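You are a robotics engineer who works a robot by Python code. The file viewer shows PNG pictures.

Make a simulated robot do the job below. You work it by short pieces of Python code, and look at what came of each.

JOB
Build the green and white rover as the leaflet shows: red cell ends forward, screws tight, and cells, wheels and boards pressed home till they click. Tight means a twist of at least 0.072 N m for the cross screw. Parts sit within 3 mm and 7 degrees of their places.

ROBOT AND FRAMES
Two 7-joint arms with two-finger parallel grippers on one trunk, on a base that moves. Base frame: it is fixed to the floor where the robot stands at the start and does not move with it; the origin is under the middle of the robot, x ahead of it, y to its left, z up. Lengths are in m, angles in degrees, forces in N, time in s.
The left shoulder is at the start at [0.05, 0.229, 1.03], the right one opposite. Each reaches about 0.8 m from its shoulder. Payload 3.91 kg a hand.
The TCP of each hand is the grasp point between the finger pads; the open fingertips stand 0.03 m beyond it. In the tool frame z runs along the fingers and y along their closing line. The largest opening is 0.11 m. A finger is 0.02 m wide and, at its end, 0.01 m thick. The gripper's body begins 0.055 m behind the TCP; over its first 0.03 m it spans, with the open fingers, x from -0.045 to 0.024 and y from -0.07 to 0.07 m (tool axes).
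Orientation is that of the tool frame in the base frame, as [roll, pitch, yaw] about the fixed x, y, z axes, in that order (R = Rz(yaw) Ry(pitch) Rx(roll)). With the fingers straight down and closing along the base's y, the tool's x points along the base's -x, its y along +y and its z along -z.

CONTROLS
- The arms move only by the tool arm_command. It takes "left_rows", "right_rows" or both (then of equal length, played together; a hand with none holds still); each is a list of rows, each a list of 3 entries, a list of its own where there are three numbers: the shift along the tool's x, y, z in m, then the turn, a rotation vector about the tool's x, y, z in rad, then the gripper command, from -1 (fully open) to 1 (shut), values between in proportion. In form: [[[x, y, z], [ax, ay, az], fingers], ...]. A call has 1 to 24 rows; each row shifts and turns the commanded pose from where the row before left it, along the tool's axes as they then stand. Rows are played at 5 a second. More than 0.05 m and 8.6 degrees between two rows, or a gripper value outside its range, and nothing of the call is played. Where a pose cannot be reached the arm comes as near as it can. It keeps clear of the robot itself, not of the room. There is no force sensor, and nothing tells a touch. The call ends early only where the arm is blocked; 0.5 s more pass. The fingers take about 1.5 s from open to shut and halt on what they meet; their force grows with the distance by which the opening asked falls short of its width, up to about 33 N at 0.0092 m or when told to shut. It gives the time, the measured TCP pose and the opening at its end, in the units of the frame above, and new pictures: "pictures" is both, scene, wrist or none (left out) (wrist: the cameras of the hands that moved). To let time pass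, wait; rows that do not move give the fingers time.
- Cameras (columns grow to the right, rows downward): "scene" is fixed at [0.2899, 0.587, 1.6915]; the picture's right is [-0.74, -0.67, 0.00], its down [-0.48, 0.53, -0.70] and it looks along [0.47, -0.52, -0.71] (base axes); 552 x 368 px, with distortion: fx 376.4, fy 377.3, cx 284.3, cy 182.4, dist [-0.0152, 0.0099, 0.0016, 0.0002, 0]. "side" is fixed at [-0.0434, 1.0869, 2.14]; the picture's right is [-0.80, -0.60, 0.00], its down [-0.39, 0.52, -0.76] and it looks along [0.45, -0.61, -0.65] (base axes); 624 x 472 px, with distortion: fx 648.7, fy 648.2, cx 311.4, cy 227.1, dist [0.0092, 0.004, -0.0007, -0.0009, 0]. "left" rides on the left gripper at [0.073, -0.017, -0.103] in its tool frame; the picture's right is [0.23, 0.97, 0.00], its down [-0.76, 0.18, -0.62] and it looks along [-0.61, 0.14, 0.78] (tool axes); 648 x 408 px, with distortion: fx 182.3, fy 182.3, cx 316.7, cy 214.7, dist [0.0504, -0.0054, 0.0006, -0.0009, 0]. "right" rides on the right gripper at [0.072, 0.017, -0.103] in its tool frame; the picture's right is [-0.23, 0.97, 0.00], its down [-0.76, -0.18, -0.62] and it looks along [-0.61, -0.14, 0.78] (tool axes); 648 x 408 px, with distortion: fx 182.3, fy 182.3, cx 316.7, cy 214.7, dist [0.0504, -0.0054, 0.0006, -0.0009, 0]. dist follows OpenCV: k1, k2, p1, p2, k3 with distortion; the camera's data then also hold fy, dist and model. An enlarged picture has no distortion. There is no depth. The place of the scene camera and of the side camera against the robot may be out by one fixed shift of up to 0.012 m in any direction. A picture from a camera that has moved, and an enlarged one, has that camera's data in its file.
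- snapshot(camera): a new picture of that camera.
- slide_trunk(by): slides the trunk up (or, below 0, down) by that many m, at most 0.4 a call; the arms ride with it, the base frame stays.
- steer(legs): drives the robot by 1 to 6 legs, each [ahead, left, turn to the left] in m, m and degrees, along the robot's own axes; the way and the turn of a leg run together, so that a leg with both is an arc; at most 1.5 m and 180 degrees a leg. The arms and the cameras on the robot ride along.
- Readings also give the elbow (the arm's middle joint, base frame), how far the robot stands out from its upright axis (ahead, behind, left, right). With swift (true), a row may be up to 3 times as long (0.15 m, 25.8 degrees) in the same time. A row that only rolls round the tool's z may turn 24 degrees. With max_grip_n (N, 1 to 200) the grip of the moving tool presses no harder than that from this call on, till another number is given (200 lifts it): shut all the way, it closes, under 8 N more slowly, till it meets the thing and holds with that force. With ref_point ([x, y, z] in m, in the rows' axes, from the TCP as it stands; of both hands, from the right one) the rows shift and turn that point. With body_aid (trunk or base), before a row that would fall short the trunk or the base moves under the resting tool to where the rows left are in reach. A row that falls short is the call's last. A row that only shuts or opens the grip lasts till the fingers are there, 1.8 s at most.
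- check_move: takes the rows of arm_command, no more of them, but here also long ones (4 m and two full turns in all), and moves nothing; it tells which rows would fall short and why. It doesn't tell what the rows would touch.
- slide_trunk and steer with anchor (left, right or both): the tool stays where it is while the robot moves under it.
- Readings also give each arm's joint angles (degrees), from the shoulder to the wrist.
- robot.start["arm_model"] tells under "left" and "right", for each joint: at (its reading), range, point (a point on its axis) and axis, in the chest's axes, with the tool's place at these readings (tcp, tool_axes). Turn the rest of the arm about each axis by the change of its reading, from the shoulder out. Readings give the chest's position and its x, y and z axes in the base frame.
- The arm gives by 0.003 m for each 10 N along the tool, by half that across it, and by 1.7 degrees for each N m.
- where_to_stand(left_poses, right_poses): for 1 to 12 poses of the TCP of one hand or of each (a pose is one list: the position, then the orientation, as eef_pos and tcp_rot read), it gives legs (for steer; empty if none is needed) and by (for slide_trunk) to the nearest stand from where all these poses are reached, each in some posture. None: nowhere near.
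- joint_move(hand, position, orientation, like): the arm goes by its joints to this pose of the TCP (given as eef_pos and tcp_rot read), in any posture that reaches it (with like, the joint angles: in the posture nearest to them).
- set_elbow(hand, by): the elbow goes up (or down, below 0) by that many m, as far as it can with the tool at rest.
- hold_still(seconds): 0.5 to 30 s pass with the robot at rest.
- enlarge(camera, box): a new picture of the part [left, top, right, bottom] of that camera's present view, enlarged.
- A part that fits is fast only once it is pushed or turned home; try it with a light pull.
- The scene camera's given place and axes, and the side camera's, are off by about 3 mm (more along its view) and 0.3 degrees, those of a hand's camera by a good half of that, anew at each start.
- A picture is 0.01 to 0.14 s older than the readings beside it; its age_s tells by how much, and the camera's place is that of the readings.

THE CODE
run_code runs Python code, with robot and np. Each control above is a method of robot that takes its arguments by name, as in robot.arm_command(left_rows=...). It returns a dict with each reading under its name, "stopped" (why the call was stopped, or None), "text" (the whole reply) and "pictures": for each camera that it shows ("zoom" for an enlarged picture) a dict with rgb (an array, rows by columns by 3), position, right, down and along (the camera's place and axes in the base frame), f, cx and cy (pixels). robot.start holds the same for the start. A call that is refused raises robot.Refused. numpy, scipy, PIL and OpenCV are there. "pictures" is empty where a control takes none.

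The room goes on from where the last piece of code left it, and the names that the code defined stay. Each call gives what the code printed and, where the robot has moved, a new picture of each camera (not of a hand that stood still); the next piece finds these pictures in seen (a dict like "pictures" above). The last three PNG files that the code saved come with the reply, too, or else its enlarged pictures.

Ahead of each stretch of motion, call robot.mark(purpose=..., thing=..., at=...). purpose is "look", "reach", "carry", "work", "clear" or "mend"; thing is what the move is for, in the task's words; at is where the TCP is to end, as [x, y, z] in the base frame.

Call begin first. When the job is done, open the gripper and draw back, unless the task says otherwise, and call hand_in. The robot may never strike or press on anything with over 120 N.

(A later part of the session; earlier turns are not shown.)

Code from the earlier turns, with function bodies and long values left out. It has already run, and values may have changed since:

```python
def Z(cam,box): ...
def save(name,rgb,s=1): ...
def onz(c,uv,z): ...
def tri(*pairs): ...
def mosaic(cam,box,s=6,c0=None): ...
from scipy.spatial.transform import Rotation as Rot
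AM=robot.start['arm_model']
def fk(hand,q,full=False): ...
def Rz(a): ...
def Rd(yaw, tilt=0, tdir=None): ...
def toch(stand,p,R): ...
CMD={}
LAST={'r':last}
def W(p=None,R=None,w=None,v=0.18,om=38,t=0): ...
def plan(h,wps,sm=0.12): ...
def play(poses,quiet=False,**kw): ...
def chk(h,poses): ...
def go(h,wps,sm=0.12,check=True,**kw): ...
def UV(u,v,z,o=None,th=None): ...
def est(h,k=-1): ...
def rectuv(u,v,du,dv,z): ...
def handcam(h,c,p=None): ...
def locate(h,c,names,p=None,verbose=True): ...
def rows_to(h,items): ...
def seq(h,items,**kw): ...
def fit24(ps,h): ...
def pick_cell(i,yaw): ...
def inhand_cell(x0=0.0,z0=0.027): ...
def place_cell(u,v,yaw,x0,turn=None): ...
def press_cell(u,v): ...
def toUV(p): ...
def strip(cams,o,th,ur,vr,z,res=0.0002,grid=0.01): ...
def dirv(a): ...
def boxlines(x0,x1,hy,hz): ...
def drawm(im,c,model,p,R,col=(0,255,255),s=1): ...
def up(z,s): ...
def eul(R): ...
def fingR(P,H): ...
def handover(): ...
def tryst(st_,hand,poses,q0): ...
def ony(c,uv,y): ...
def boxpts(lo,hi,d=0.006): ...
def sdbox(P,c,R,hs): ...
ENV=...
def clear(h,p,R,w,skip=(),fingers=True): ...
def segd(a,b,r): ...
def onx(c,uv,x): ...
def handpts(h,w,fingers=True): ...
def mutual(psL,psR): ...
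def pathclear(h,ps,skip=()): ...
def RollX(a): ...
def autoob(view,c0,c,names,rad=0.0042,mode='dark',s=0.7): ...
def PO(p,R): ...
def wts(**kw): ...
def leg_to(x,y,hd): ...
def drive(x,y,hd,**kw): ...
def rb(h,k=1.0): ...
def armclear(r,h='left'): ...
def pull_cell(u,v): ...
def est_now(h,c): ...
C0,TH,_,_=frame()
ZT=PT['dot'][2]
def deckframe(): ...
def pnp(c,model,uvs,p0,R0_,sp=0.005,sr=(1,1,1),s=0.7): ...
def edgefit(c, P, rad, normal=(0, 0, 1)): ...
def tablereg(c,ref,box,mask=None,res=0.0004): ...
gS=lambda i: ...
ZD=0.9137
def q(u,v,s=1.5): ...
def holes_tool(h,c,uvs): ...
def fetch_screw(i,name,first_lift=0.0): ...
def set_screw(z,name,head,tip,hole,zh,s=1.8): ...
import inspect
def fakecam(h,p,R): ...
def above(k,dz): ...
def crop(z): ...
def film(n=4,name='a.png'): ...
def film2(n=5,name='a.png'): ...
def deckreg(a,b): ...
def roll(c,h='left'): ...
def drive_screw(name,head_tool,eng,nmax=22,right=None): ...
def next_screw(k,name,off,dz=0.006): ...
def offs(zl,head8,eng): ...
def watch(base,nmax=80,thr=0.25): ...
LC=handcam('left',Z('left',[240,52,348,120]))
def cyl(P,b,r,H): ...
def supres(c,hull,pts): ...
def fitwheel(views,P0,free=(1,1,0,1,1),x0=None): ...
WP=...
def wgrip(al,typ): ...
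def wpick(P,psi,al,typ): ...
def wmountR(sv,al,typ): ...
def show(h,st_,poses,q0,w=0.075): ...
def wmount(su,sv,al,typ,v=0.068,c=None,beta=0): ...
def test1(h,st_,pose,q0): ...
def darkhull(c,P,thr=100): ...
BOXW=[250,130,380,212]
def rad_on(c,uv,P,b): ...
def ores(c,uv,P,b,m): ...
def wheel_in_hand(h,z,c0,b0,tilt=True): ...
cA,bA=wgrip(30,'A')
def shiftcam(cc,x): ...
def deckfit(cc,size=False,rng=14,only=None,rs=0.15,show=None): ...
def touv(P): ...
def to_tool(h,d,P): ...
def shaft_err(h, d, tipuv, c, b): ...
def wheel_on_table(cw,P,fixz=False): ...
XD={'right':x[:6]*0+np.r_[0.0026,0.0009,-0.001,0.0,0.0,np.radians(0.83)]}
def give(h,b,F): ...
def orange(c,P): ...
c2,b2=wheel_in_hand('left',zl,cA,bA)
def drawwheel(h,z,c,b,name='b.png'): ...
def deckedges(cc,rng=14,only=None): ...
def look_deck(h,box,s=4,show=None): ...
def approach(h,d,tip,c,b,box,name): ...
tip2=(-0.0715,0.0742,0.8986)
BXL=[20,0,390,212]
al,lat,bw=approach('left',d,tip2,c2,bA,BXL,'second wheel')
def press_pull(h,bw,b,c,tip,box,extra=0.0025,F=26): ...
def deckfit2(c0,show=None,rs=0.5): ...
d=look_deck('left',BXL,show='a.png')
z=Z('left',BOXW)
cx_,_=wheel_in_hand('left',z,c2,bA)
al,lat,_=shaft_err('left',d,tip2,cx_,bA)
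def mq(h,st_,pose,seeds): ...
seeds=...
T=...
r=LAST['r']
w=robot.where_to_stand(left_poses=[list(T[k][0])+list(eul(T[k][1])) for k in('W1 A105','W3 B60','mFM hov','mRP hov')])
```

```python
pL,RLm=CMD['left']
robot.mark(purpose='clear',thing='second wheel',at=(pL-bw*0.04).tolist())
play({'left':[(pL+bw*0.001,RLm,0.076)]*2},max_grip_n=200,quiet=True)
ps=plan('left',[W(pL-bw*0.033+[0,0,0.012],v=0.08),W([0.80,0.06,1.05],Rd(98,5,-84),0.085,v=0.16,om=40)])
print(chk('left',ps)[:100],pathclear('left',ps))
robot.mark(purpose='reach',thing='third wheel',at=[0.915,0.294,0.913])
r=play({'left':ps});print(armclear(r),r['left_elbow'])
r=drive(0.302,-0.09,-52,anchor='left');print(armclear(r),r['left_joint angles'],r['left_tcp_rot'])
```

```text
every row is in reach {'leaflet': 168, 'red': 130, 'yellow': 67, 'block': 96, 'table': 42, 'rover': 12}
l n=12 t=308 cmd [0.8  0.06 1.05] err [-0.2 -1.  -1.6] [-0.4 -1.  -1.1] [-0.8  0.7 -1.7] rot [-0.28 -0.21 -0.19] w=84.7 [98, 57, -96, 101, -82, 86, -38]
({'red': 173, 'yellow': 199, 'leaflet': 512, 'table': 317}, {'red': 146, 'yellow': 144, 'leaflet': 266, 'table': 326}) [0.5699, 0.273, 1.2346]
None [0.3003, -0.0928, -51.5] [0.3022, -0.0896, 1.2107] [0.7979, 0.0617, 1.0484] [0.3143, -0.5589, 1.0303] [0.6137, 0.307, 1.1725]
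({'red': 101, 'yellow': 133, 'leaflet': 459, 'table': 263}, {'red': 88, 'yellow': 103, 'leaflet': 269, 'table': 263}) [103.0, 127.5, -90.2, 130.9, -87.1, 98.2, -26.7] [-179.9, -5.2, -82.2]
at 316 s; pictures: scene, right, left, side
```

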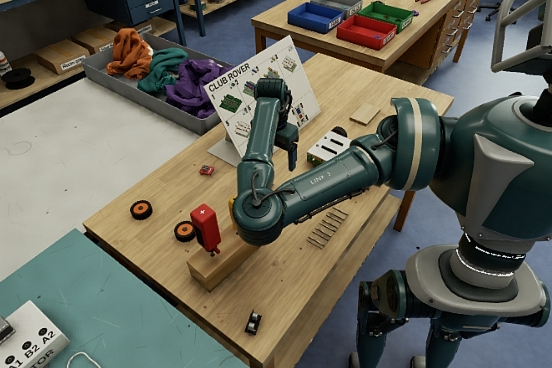

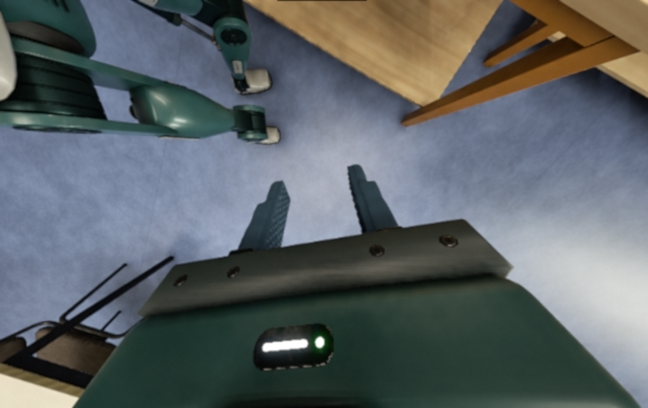

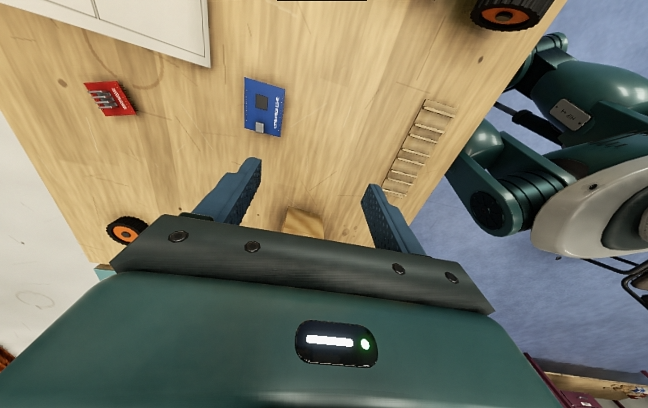

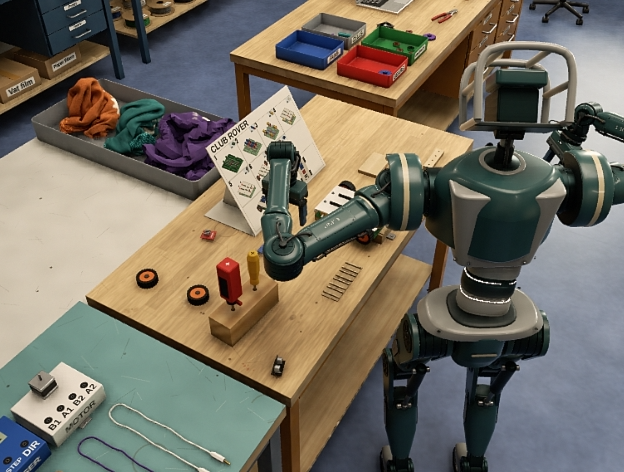

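```python
r=LAST['r'];st1=(r['chest position'][0],r['chest position'][1],np.degrees(np.arctan2(r['chest axes'][0][1],r['chest axes'][0][0])),r['chest position'][2]);print(st1)
zz1=Z('left',[60,64,168,132]);pe=est_now('left',zz1);print(pe)
VR=handcam('left',zz1,pe);VC_=handcam('left',Z('left',[210,70,318,138]),pe);VW3=handcam('left',Z('left',[80,195,188,263]),pe);VL=handcam('left',Z('left',[0,0,260,164]),pe)
print(tablereg(VC_,LC,(0.83,0.92,-0.02,0.005)))
save('a.png',VR['rgb'],1.8);save('b.png',VC_['rgb'],1.8);save('c.png',VL['rgb'],1.5)
```

```text
(0.3022, -0.0896, np.float64(-51.561202589519546), 1.2107)
[0.7978 0.0618 1.0487]
(array([ 0.875 , -0.0075,  0.8491]), array([0.0001, 0.0045]), np.float32(0.075066485))
at 316 s; pictures: a.png, b.png, c.png
```

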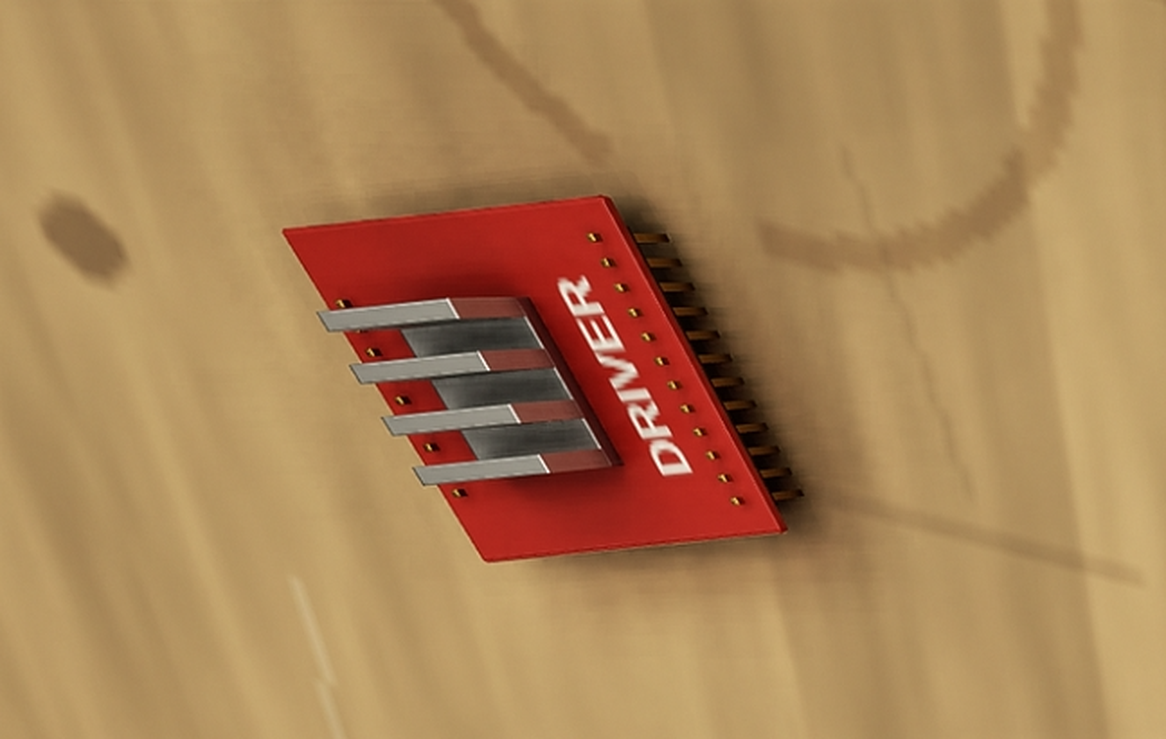

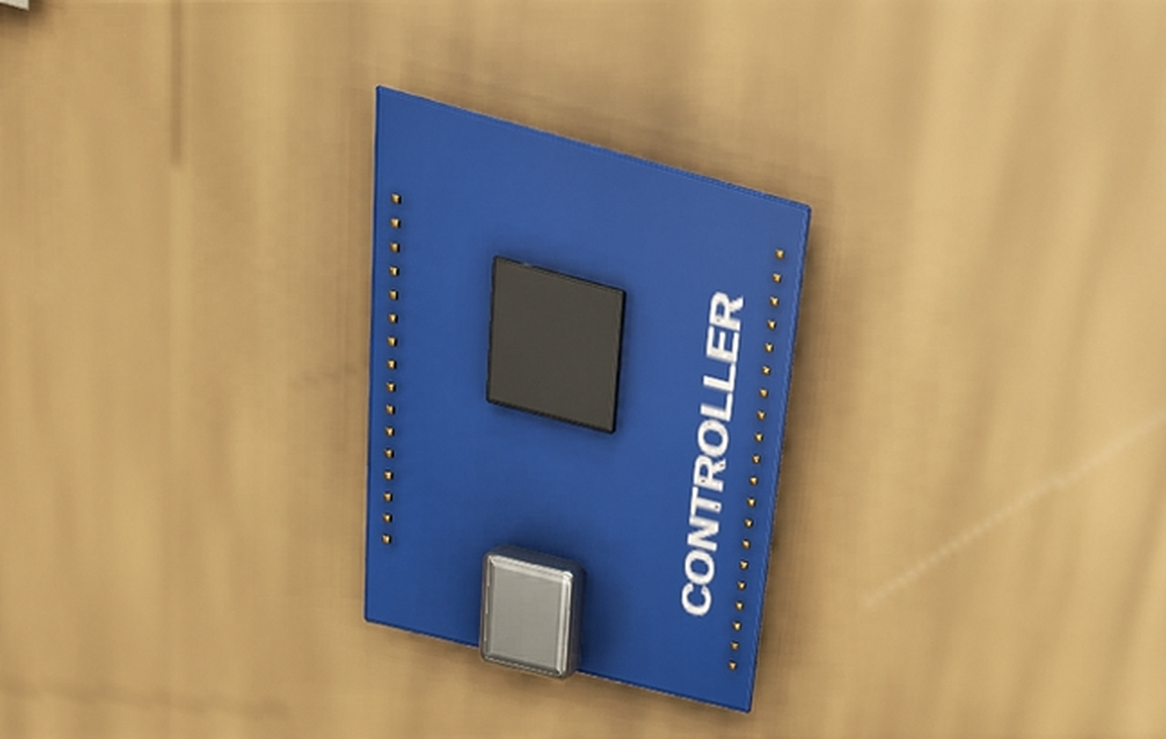

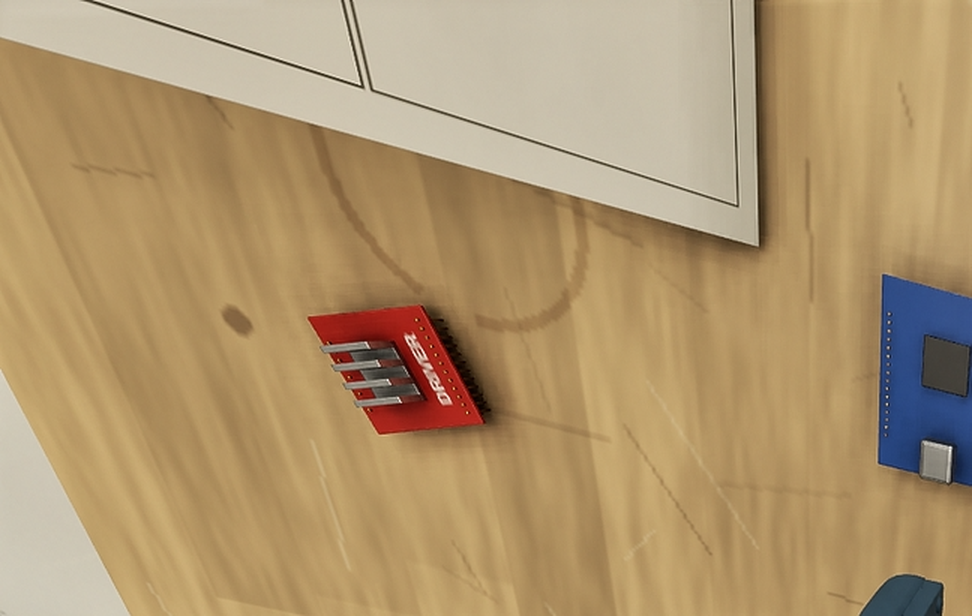

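```python
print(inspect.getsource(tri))
A_=[(378,87),(807,209),(749,712),(366,620)];B_=[(657,156),(637,485),(332,452),(321,118)]
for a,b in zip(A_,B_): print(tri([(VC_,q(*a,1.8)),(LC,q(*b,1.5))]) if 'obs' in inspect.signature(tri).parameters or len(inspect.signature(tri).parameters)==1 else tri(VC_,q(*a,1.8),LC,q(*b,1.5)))
def quad(c,pts,s,z):
    P=np.array([onz(c,q(*a,s),z) for a in pts]);e=np.roll(P,-1,0)-P
    print(z,'centre',P.mean(0).round(4),'sides',(np.linalg.norm(e,axis=1)*1e3).round(1),'dirs',np.degrees(np.arctan2(e[:,1],e[:,0])).round(1));return P
for h_ in(0.009,0.011,0.013):
    quad(VC_,A_,1.8,ZT+h_);quad(LC,B_,1.5,ZT+h_)
    print('  pin rows',np.linalg.norm(onz(VC_,q(780,255,1.8),ZT+h_)-onz(VC_,q(733,666,1.8),ZT+h_))/19*1e3)
RQ=[(283,230),(603,197),(781,530),(485,560)]
for h_ in(0.009,0.011,0.013):
    quad(VR,RQ,1.8,ZT+h_);print('  top pin',onz(VR,q(738,501,1.8),ZT+h_).round(4),onz(VR,q(595,238,1.8),ZT+h_).round(4),'tips',onz(VR,q(802,493,1.8),ZT).round(4),onz(VR,q(668,238,1.8),ZT).round(4))
WP['W3']=wheel_on_table(VW3,WP['W3'])
print(onz(VL,q(759,246,1.5),ZT))
```

```text
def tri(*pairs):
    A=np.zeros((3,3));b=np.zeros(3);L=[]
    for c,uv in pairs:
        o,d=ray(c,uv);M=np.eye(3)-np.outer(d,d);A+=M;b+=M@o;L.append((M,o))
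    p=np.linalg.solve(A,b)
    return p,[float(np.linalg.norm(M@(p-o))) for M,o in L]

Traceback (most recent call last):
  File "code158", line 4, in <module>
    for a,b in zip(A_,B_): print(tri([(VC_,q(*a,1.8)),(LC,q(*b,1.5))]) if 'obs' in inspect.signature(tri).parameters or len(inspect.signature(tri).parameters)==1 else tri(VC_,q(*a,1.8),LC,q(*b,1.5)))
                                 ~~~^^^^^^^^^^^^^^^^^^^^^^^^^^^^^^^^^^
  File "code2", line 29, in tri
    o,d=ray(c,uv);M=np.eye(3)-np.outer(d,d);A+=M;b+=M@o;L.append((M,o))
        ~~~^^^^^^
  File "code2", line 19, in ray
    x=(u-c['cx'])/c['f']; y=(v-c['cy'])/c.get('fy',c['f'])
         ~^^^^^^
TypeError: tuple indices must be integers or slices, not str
at 316 s; pictures: none, as the robot has not moved
```

```python
for a,b in zip(A_,B_): print(tri((VC_,q(*a,1.8)),(LC,q(*b,1.5))))
def quad(c,pts,s,z):
    P=np.array([onz(c,q(*a,s),z) for a in pts]);e=np.roll(P,-1,0)-P
    print(round(z,4),'centre',P.mean(0).round(4),'sides',(np.linalg.norm(e,axis=1)*1e3).round(1),'dirs',np.degrees(np.arctan2(e[:,1],e[:,0])).round(1));return P
for h_ in(0.009,0.011,0.013):
    quad(VC_,A_,1.8,ZT+h_);quad(LC,B_,1.5,ZT+h_)
    print('  pin rows',np.linalg.norm(onz(VC_,q(780,255,1.8),ZT+h_)-onz(VC_,q(733,666,1.8),ZT+h_))/19*1e3)
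RQ=[(283,230),(603,197),(781,530),(485,560)]
for h_ in(0.009,0.011,0.013):
    quad(VR,RQ,1.8,ZT+h_);print('  top pin',onz(VR,q(738,501,1.8),ZT+h_).round(4),onz(VR,q(595,238,1.8),ZT+h_).round(4),'tips',onz(VR,q(802,493,1.8),ZT).round(4),onz(VR,q(668,238,1.8),ZT).round(4))
WP['W3']=wheel_on_table(VW3,WP['W3'])
print(onz(VL,q(759,246,1.5),ZT))
```

```text
(array([0.9064, 0.0195, 0.86  ]), [0.0005973238890858171, 0.0005973238890858415])
(array([0.8558, 0.0127, 0.8608]), [0.0008236996357205077, 0.0008236996357205225])
(array([0.8478, 0.0713, 0.8601]), [0.0006684437371641432, 0.0006684437371641057])
(array([0.8982, 0.0779, 0.8613]), [0.0006893537475561874, 0.0006893537475562063])
0.8581 centre [0.8774 0.0464 0.8581] sides [51.3 59.5 51.6 59.8] dirs [-172.6   98.     7.8  -82.3]
0.8581 centre [0.877  0.0449 0.8581] sides [51.5 59.7 51.1 59.4] dirs [-172.    97.6    7.7  -82.1]
  pin rows 2.5564841478223457
0.8601 centre [0.877  0.0461 0.8601] sides [51.  59.1 51.3 59.4] dirs [-172.6   98.     7.8  -82.3]
0.8601 centre [0.8772 0.0447 0.8601] sides [51.2 59.4 50.9 59.1] dirs [-172.    97.6    7.7  -82.1]
  pin rows 2.539420182459233
0.8621 centre [0.8766 0.0458 0.8621] sides [50.6 58.7 50.9 59. ] dirs [-172.6   98.     7.8  -82.3]
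0.8621 centre [0.8774 0.0446 0.8621] sides [50.9 59.1 50.6 58.8] dirs [-172.    97.6    7.7  -82.1]
  pin rows 2.5223562170961227
0.8581 centre [1.0608 0.1095 0.8581] sides [39.6 35.5 39.5 35.6] dirs [-154.2  115.6   25.9  -64.3]
  top pin [1.04   0.1151 0.8581] [1.0522 0.0898 0.8581] tips [1.0387 0.1145 0.8491] [1.0508 0.0892 0.8491]
0.8601 centre [1.0592 0.1088 0.8601] sides [39.3 35.2 39.3 35.3] dirs [-154.2  115.6   25.9  -64.3]
  top pin [1.0385 0.1143 0.8601] [1.0507 0.0892 0.8601] tips [1.0387 0.1145 0.8491] [1.0508 0.0892 0.8491]
0.8621 centre [1.0576 0.1081 0.8621] sides [39.1 35.  39.  35.1] dirs [-154.2  115.6   25.9  -64.3]
  top pin [1.0371 0.1136 0.8621] [1.0491 0.0887 0.8621] tips [1.0387 0.1145 0.8491] [1.0508 0.0892 0.8491]
wheel [1.0693 0.3443] 1.29
[0.9496 0.0279 0.8491]
at 316 s; pictures: none, as the robot has not moved
```

```python
def ik0(hand,p,R,q0,it=12,drift=0):
    q_=np.array(q0,float);rg=np.array(AM[hand]['range']);mid=rg.mean(1);half=(rg[:,1]-rg[:,0])/2
    for k in range(it):
        pc,Rc_,pts,axs=fk(hand,q_,True);e=np.r_[p-pc,0.3*Rot.from_matrix(R@Rc_.T).as_rotvec()]
        J=np.vstack([np.cross(axs,pc-pts).T,0.3*axs.T]);Ji=J.T@np.linalg.inv(J@J.T+1e-5*np.eye(6))
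        dq=Ji@e+(np.eye(7)-Ji@J)@(-((q_-mid)/half)**3*drift)*(k<6);q_=np.clip(q_+np.degrees(dq),rg[:,0]+2,rg[:,1]-2)
    return q_,np.linalg.norm(p-fk(hand,q_)[0])
def simarm(h,ps,st_,q0=None,every=4):
    for drift in(0,0.05):
        q_=LAST['r'][h+'_joint angles'] if q0 is None else q0;out=[]
        for p,R,w in ps:
            q_,e=ik0(h,*toch(st_,p,R),q_,drift=drift);P=(Rz(st_[2])@fk(h,q_,True)[2].T).T+[st_[0],st_[1],st_[3]]
            a,b=segd(P[1],P[3],0.06),segd(P[3],P[5],0.055);k=min(a,key=lambda k:min(a[k],b[k]));out.append((min(a[k],b[k]),k,e))
        print('drift',drift,'min',min(out)[:2],[o[0] for o in out[::every]+out[-1:]],'err',round(max(o[2] for o in out)*1e3,1),'end',q_.round().astype(int).tolist(),P[3].round(2))
    return q_
for psi,al_ in[(95,38),(105,38)]:
    g1,R1_=wpick(WP['W1'],psi,al_,'A')
    ps=plan('left',[W([0.905,0.19,0.99],Rd(psi,al_*0.6),0.085,v=0.16),W(g1+[0,-0.005,0.05],R1_,v=0.14),W(g1+[0,0,0.03],v=0.06),W(g1,v=0.06)])
    print(len(ps),chk('left',ps)[:200],pathclear('left',ps));qe=simarm('left',ps,st1)
    sv_=CMD['left'];CMD['left']=(g1,R1_)
    hv,Rm=wmount(1,1,al_,'A',0.103)
    ps2=plan('left',[W(g1+[0,-0.01,0.05],v=0.09),W([0.89,0.1,0.99],Rd(97,0),0.058,om=40),W(hv+[0.02,0.01,0.05],Rm,om=40),W(hv,v=0.08),W(wmount(1,1,al_,'A',0.06)[0])],sm=0.12);CMD['left']=sv_
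    print(len(ps2),pathclear('left',ps2));simarm('left',ps2,st1,qe)
```

```text
16 every row is in reach {'leaflet': 86, 'red': 62, 'yellow': 62, 'block': 49, 'table': 3, 'rover': 206}
drift 0 min (19, 'yellow') [92, 79, 59, 28, 19] err 0.0 end [86, 108, -122, 85, -117, 78, -45] [0.7  0.26 1.21]
drift 0.05 min (51, 'yellow') [103, 120, 90, 60, 51] err 0.0 end [25, 104, -82, 85, -101, 62, -39] [0.74 0.22 1.26]
22 {'leaflet': 81, 'red': 64, 'yellow': 61, 'block': 49, 'table': 7, 'rover': -3}
drift 0 min (26, 'yellow') [53, 93, 135, 96, 38, 38, 42] err 0.0 end [84, 110, -125, 121, -41, 12, -80] [0.69 0.27 1.21]
drift 0.05 min (31, 'yellow') [54, 97, 142, 101, 44, 44, 49] err 0.0 end [76, 108, -119, 121, -26, 10, -93] [0.7  0.26 1.22]
16 every row is in reach {'leaflet': 76, 'red': 66, 'yellow': 64, 'block': 50, 'table': 3, 'rover': 206}
drift 0 min (30, 'yellow') [92, 79, 63, 38, 30] err 0.0 end [85, 104, -122, 78, -110, 81, -41] [0.71 0.25 1.21]
drift 0.05 min (59, 'yellow') [103, 120, 94, 68, 59] err 0.0 end [25, 101, -80, 78, -94, 67, -38] [0.74 0.22 1.25]
22 {'leaflet': 75, 'red': 68, 'yellow': 61, 'block': 50, 'table': 7, 'rover': -3}
drift 0 min (26, 'yellow') [61, 98, 135, 96, 38, 38, 42] err 0.0 end [84, 110, -125, 121, -41, 12, -79] [0.69 0.27 1.21]
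drift 0.05 min (31, 'yellow') [62, 103, 142, 101, 44, 44, 48] err 0.0 end [76, 108, -119, 121, -26, 10, -93] [0.7  0.26 1.22]
at 316 s; pictures: scene, side
```

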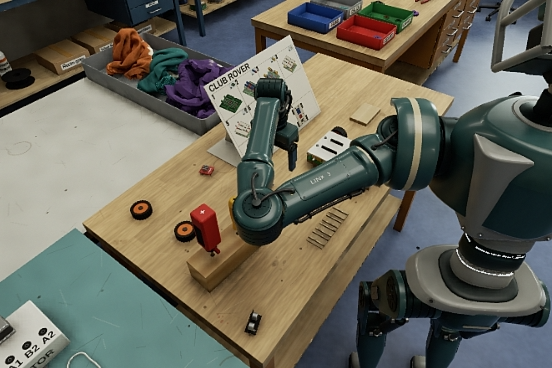

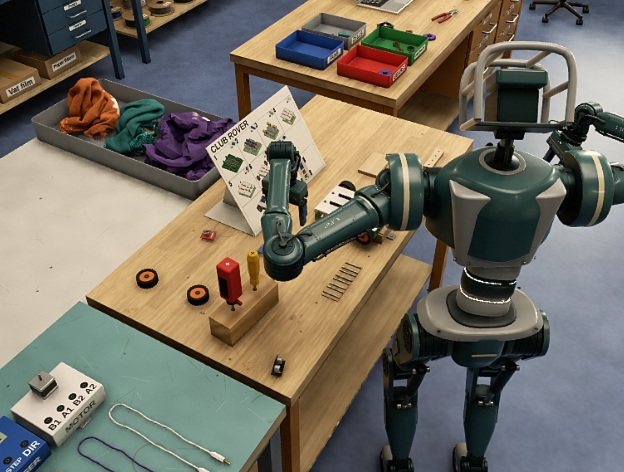

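```python
al_=38;g1,R1_=wpick(WP['W1'],107,al_,'A')
ps=plan('left',[W([0.905,0.19,0.99],Rd(107,al_*0.6),0.085,v=0.16),W(g1+[0,-0.005,0.05],R1_,v=0.14),W(g1+[0,0,0.03],v=0.06)])
print(pathclear('left',ps))
robot.mark(purpose='reach',thing='third wheel',at=g1.tolist())
r=play({'left':ps});print(armclear(r),r['left_elbow'])
zl=Z('left',[250,110,394,200]);save('a.png',zl['rgb'],1.2);WP['W1']=wheel_on_table(handcam('left',zl),WP['W1'])
VW3=handcam('left',Z('left',[60,130,240,243]));save('b.png',VW3['rgb'],1.2)
```

```text
{'leaflet': 74, 'red': 67, 'yellow': 64, 'block': 51, 'table': 33, 'rover': 205}
l n=14 t=319 cmd [0.9175 0.2914 0.9119] err [-0.6  0.2 -0.4] [-0.2  0.  -0.1] [-0.5 -0.5 -0.1] rot [ 0.17  0.13 -0.14] w=84.7 [80, 107, -112, 81, -110, 86, -42]
({'red': 85, 'yellow': 110, 'leaflet': 390, 'table': 300}, {'red': 45, 'yellow': 40, 'leaflet': 116, 'table': 152}) [0.7065, 0.2609, 1.2144]
wheel [0.9125 0.3059] 0.1
at 319 s; pictures: scene, left, side, a.png, b.png
```

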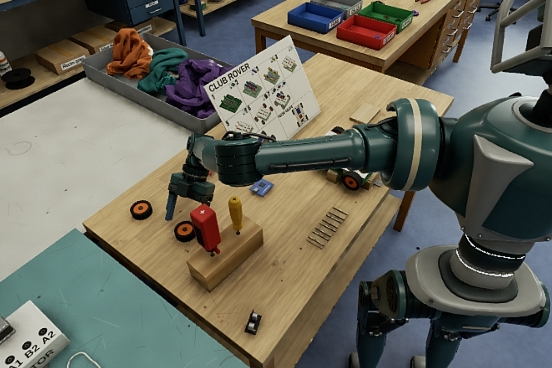

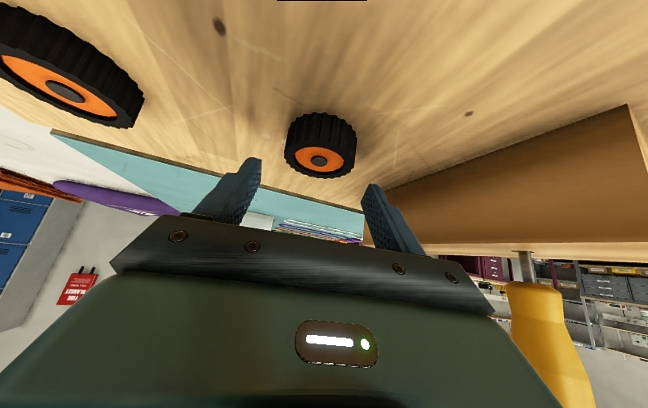

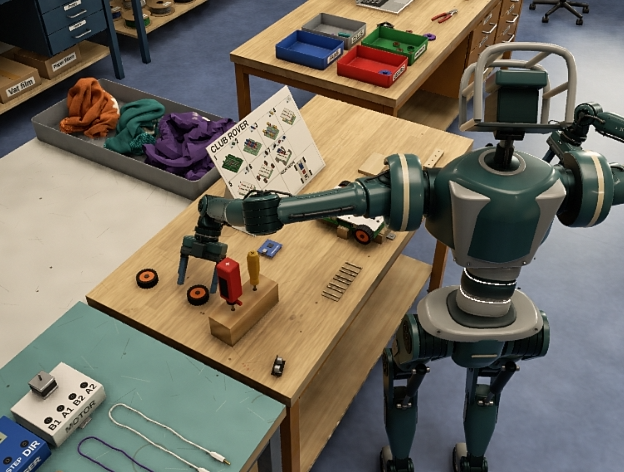

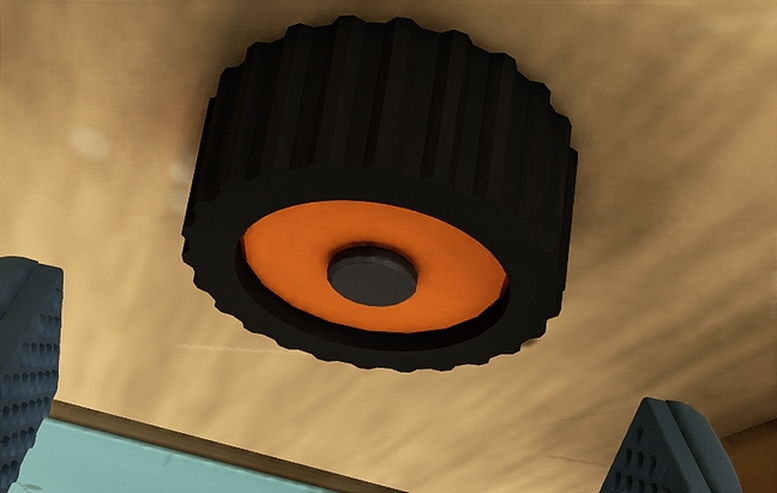

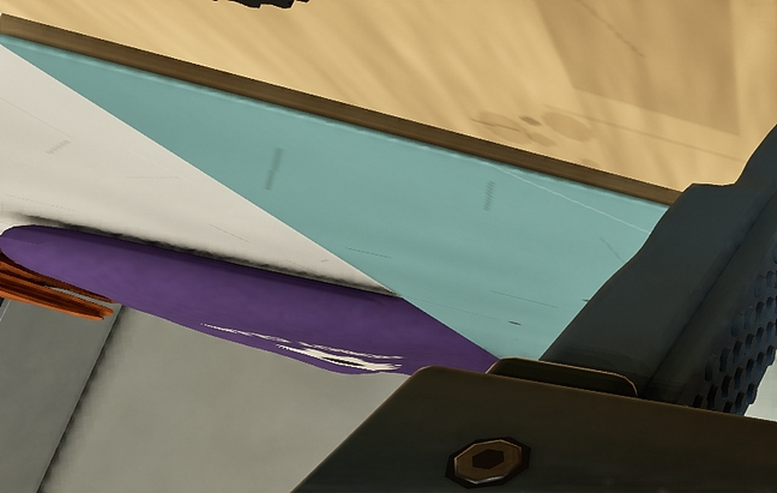

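```python
VW3=handcam('left',Z('left',[0,5,200,131]));WP['W3']=wheel_on_table(VW3,WP['W3'])
eL=est('left')[0]-CMD['left'][0];g1,R1_=wpick(WP['W1'],107,al_,'A');g1c=g1-eL
r=seq('left',[[W(g1c+[0,0,0.008],w=0.075,v=0.03),W(g1c,w=0.068,v=0.02)],0.0]);print(armclear(r))
cA2,bA2=wgrip(al_,'A');zl=Z('left',BOXW);c1,b1=wheel_in_hand('left',zl,cA2,bA2);print(cA2*1e3)
hv,Rm=wmount(1,1,al_,'A',0.1,c1)
ps=plan('left',[W(g1+[0,-0.01,0.05],v=0.09),W([0.89,0.1,0.99],Rd(97,0),om=40),W(hv+[0.02,0.01,0.05],Rm,om=40),W(hv,v=0.08)],sm=0.12)
print(len(ps),chk('left',ps)[:200],pathclear('left',[(p,R,0.058) for p,R,w in ps]));simarm('left',ps,st1)
```

```text
wheel [1.0672 0.3428] 0.13
l n=8 t=322 cmd [0.9174 0.2913 0.8822] err [-0.6 -1.6  0.1] [-0.  -0.2 -0.7] [ 0.3 -0.2 -0.2] rot [-0.03 -0.26  0.02] w=56.5 [78, 103, -118, 78, -106, 80, -39]
({'red': 83, 'yellow': 103, 'leaflet': 372, 'table': 300}, {'red': 44, 'yellow': 30, 'leaflet': 109, 'table': 122})
in hand [ 7.65 -0.01 35.34] tilt 0.1 sd 0.09
[ 8.1212  0.     35.2749]
20 every row is in reach {'leaflet': 73, 'red': 78, 'yellow': 64, 'block': 61, 'table': 8, 'rover': 37}
drift 0 min (14, 'yellow') [38, 64, 78, 50, 15, 15] err 0.0 end [116, 134, -137, 121, -75, 39, -60] [0.59 0.3  1.11]
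drift 0.05 min (25, 'yellow') [41, 82, 123, 86, 36, 25] err 0.0 end [84, 117, -125, 121, -35, 18, -90] [0.66 0.29 1.21]
at 322 s; pictures: scene, left, side, 868_zoom.png, 870_zoom.png
```

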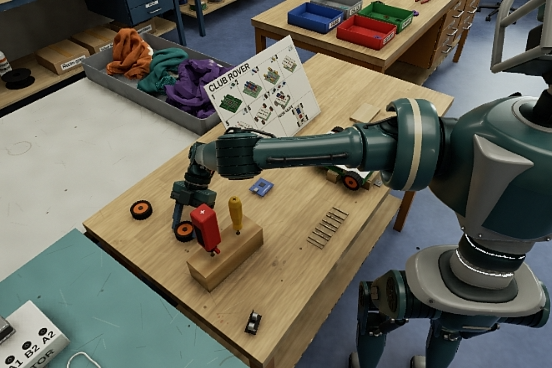

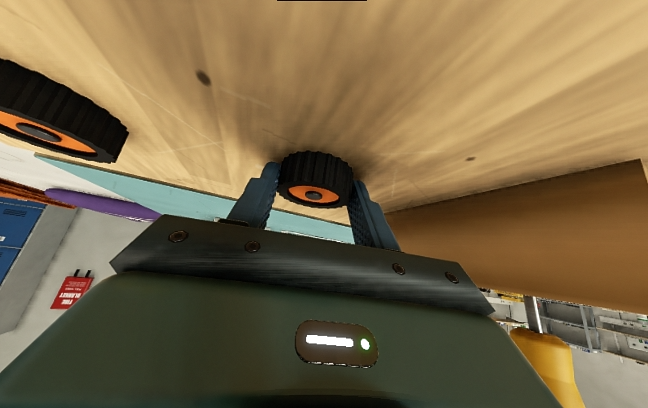

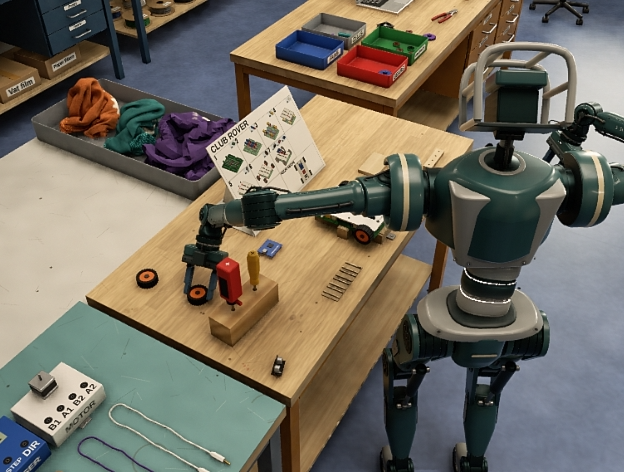

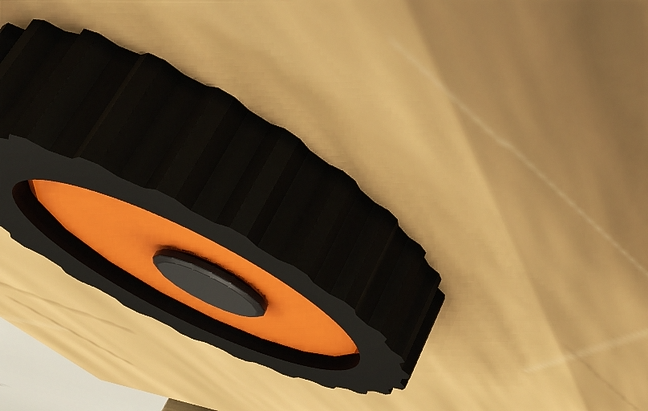

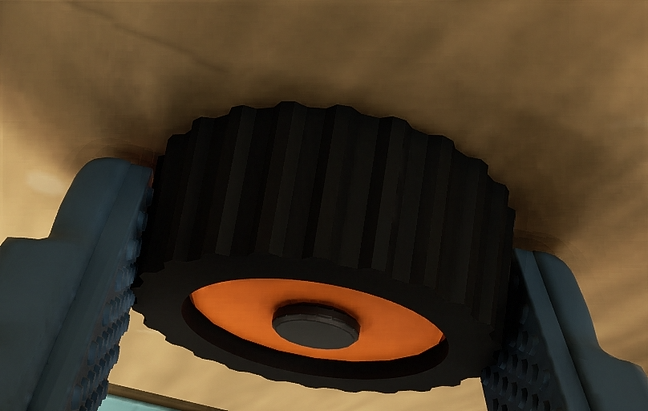

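```python
def swivel(p,R,st_):
    S=np.array([st_[0],st_[1],st_[3]])+Rz(st_[2])@np.array(AM['left']['point'][1]);Wp=p-0.19*R[:,2];dv=Wp-S;L=np.linalg.norm(dv);n=dv/L
    a=(0.3106**2-0.3006**2+L*L)/(2*L);rr_=np.sqrt(0.3106**2-a*a);e1=np.array([0,0,1.])-n*n[2];e1/=np.linalg.norm(e1);e2=np.cross(e1,n)
    return [(t,(E:=S+n*a+rr_*(e1*np.cos(np.radians(t))+e2*np.sin(np.radians(t))))[2].round(2),min(segd(E,Wp,0.055)['yellow'],segd(S,E,0.06)['yellow']),min(segd(E,Wp,0.055)['red'],segd(S,E,0.06)['red'])) for t in range(0,130,15)]
print([(a,float(b),c,d_) for a,b,c,d_ in swivel(hv,Rm,st1)])
ps=plan('left',[W(g1+[0,-0.01,0.05],v=0.09),W([0.885,0.08,0.985],Rd(97,0),om=40),W(hv+[0.012,-0.004,0.055],Rm,om=40),W(hv,v=0.08)],sm=0.12)
print(min(min(min(x[2:]) for x in swivel(p,R,st1)[:7]) for p,R,w in ps[6:]),pathclear('left',[(p,R,0.058) for p,R,w in ps]))
print(min(sdbox((p+R@c1)[None],*ENV['rover']).min() for p,R,w in ps))
```

```text
[(0, 1.33, 83, 158), (15, 1.32, 76, 144), (30, 1.3, 64, 121), (45, 1.27, 48, 93), (60, 1.22, 29, 65), (75, 1.17, 15, 50), (90, 1.12, 14, 58), (105, 1.06, 26, 79), (120, 1.01, 42, 101)]
14 {'leaflet': 69, 'red': 78, 'yellow': 68, 'block': 58, 'table': 8, 'rover': 35}
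0.03234004177203023
at 322 s; pictures: none, as the robot has not moved
```

```python
robot.mark(purpose='carry',thing='third wheel to the rear left shaft',at=hv.tolist())
r=play({'left':ps});print(armclear(r),r['left_elbow'])
zl=Z('left',[250,110,380,192]);save('b.png',zl['rgb'],1.5);c1,b1=wheel_in_hand('left',Z('left',BOXW),cA2,bA2)
BXL=[230,0,600,212];m=mosaic('left',BXL,4);d,x=deckfit2(handcam('left',m),'a.png');XD['left']=x;print(x[:3]*1e3,np.degrees(x[3:]))
```

```text
l n=21 t=326 cmd [ 0.8042 -0.0603  0.9142] err [ 0.7 -0.5 -0.1] [-0.4  1.  -0.1] [ 0.2 -0.2 -2. ] rot [0.09 0.13 0.12] w=56.5 [113, 132, -136, 121, -73, 37, -60]
({'red': 94, 'yellow': 118, 'leaflet': 451, 'table': 212}, {'red': 50, 'yellow': 8, 'leaflet': 177, 'table': 123}) [0.5947, 0.3, 1.1198]
in hand [ 7.7  -0.01 35.31] tilt 0.14 sd 0.09
deckfit n [21 24 37 20] shift [-0.01  0.    0.01] rot [ 0. -0.  0.] size [0. 0.] sd 0.16
[-2.3707 -0.2321 -0.4084] [-0.0618  0.1689  0.8357]
at 326 s; pictures: scene, left, side, b.png, a.png
```

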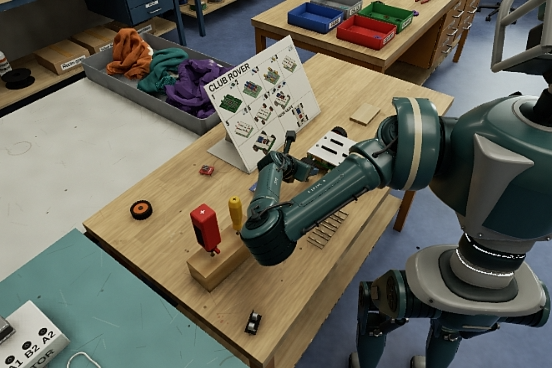

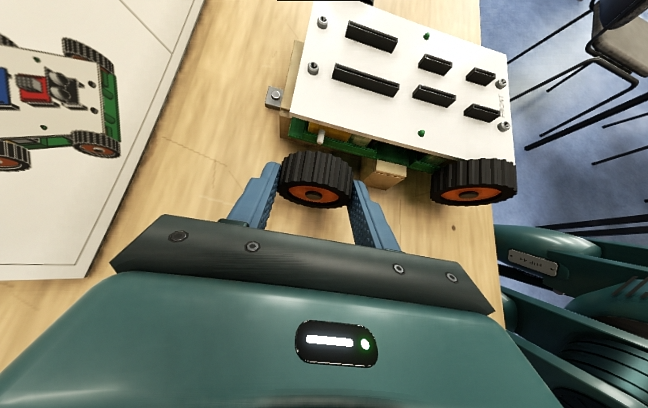

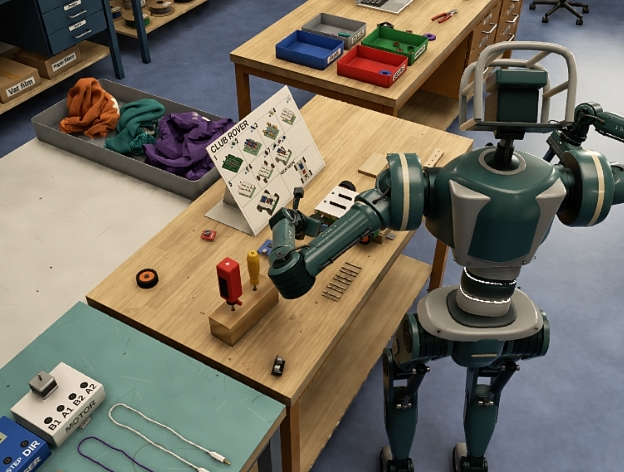

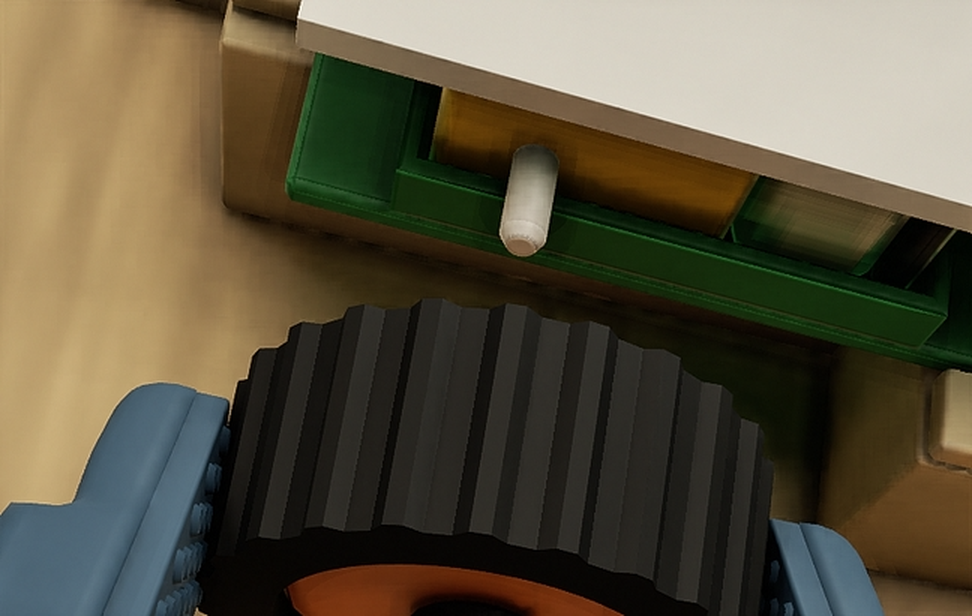

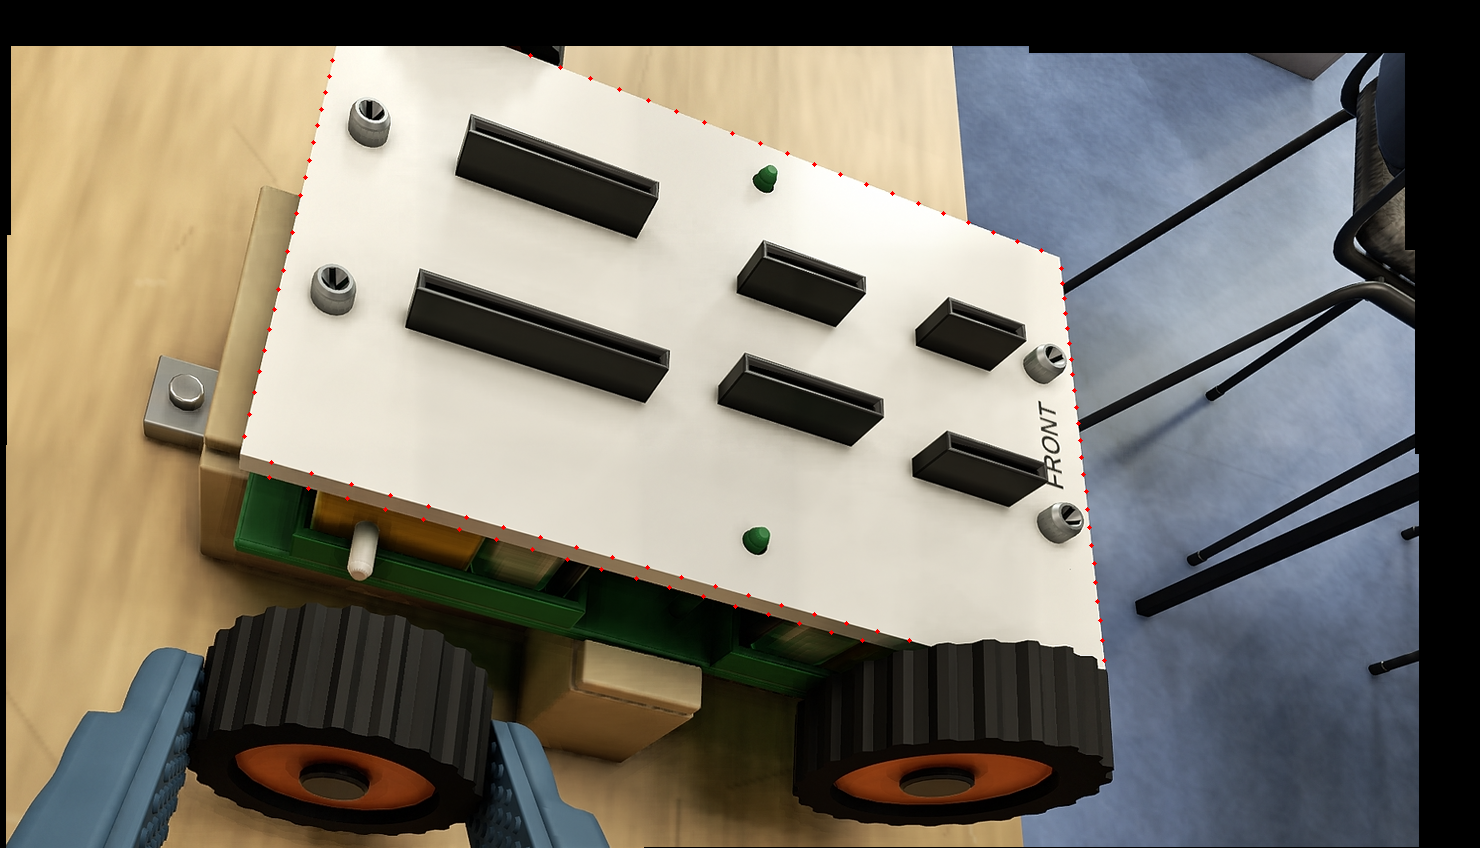

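```python
DK3=d
dz_=shiftcam(handcam('left',zl),XD['left']);t_=touv(onz(dz_,q(521,246,1.5),0.8986));print(t_*1e3);tip1=tuple(t_)
al,lat,bw=approach('left',d,tip1,c1,bA2,BXL,'third wheel')
```

```text
[ 72.1749  74.4101 898.6   ]
gap 25.5 lateral u,v,z [1.69 0.   1.26]
l n=8 t=328 cmd [ 0.8084 -0.0834  0.9155] err [ 0.7 -0.2  0.2] [1.2 0.8 1. ] [ 1.  -0.4 -0.5] rot [0.09 0.13 0.02] w=56.5 [114, 126, -139, 121, -76, 32, -55]
deckfit n [25 24 31 25] shift [ 0. -0. -0.] rot [0. 0. 0.] size [0. 0.] sd 0.24
gap 1.6 lateral u,v,z [-1.55  0.   -0.58]
l n=7 t=330 cmd [ 0.8077 -0.0914  0.9149] err [ 0.7 -0.9  0.4] [0.6 1.1 0.1] [ 2.3  0.  -1.5] rot [0.09 0.13 0.02] w=56.5 [114, 125, -140, 121, -77, 30, -53]
deckfit n [25 24 26 25] shift [ 0.02 -0.02 -0.01] rot [-0.    0.   -0.01] size [0. 0.] sd 0.15
gap -5.2 lateral u,v,z [0.39 0.   1.02]
lag 0.06738287208652044
at 330 s; pictures: scene, left, side, a.png
```

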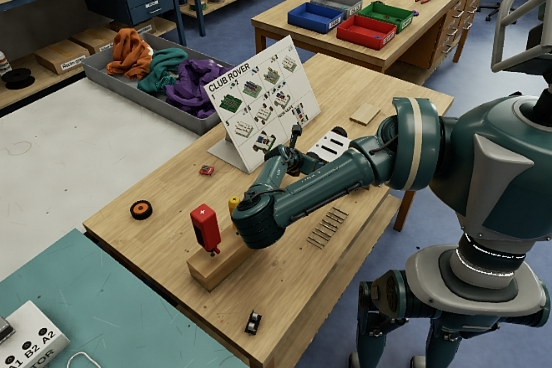

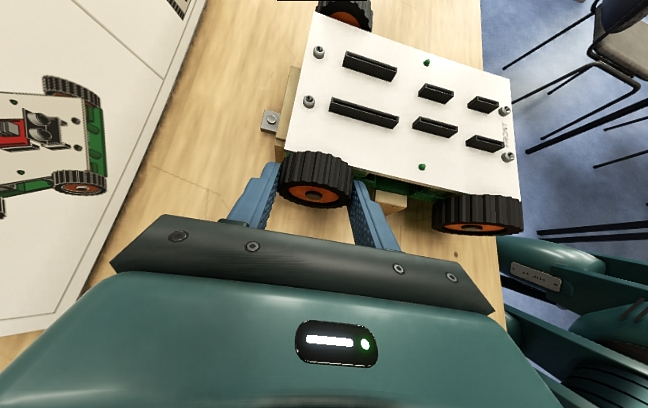

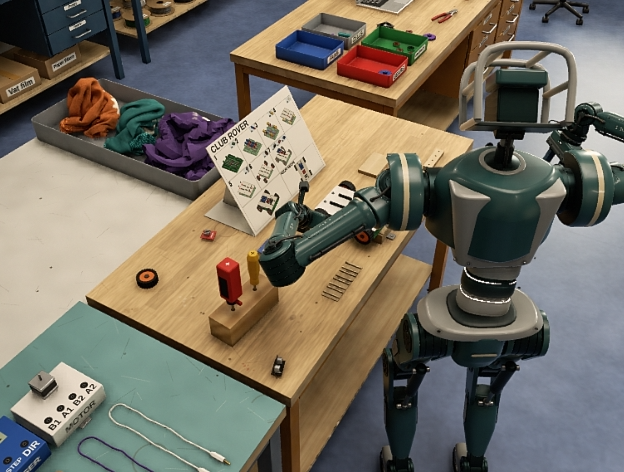

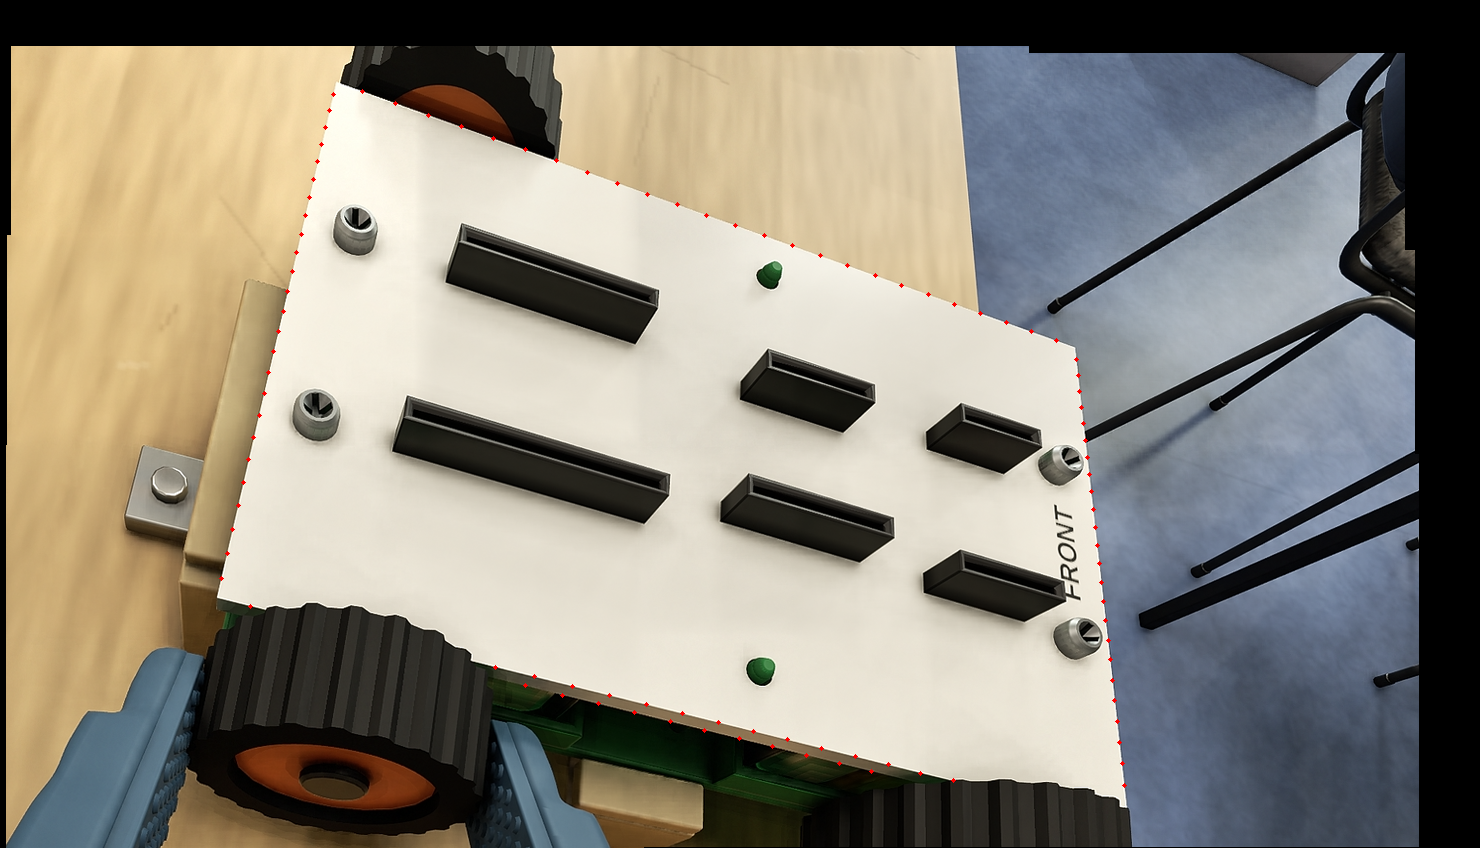

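```python
def press_pull(h,bw,b,c,tip,box,extra=0.0025,F=26):
    p0=CMD[h][0].copy();R=CMD[h][1]
    go(h,[W(p0+bw*extra,t=0.3),W(p0+bw*extra+give(h,b,F),t=1.0),W(t=0.3)],sm=0.06,check=False)
    lag=(est(h)[0]-CMD[h][0])@bw;m1=mosaic(h,box,4);c1=handcam(h,m1);z1=Z(h,BOXW);print('press lag %.1f'%(lag*1e3))
    pU=p0+bw*extra
    go(h,[W(pU,t=0.5)],sm=0.05,check=False)
    play({h:[(pU,R,0.0)]*3+plan(h,[W(pU-bw*0.008,v=0.012)],sm=0.05)},max_grip_n=3)
    print('pull lag %.1f'%((est(h)[0]-CMD[h][0])@bw*1e3));m2=mosaic(h,box,4);c2_=handcam(h,m2);z=Z(h,BOXW)
    for cc_,z_ in((c1,z1),(c2_,z)):
        cw_,_=wheel_in_hand(h,z_,c,b);d,x=deckfit2(shiftcam(cc_,XD[h]),'a.png');al,lat,_=shaft_err(h,d,tip,cw_,b);print('inner face at |v|=%.1f'%((abs(tip[1])+al)*1e3))
press_pull('left',bw,bA2,c1,tip1,BXL,0.0028)
```

```text
l n=9 t=332 cmd [ 0.8087 -0.1005  0.913 ] err [1.5 5.9 1.9] [0.4 4.4 1.6] [1.2 4.8 1.3] rot [ 0.19  0.08 -0.1 ] w=56.5 [115, 124, -141, 121, -78, 31, -52]
press lag -4.9
l n=4 t=333 cmd [ 0.808  -0.0942  0.9149] err [ 1.9 -0.   0.1] [1.7 0.2 0.1] [ 1. -1. -1.] rot [0.19 0.14 0.02] w=56.5 [114, 124, -140, 122, -78, 30, -52]
l n=8 t=335 cmd [ 0.8071 -0.0862  0.9149] err [ 0.3 -2.4 -1.1] [ 1.2 -3.1  0.3] [ 0.1 -2.6 -2.1] rot [0.2  0.02 0.18] w=57.5 [114, 126, -140, 122, -77, 31, -54]
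pull lag 2.8
in hand [ 7.67 -0.01 35.35] tilt 0.12 sd 0.09
deckfit n [25 25 24 25] shift [-0.01 -0.    0.  ] rot [-0. -0.  0.] size [0. 0.] sd 0.12
gap -8.1 lateral u,v,z [ 0.35 -0.    0.9 ]
inner face at |v|=66.3
in hand [ 8.28  0.07 36.87] tilt 1.39 sd 0.17
deckfit n [25 24 26 25] shift [-0.01  0.    0.03] rot [ 0.01 -0.01 -0.  ] size [0. 0.] sd 0.14
gap -7.4 lateral u,v,z [0.16 0.   1.65]
inner face at |v|=67.0
at 335 s; pictures: scene, side, a.png
```

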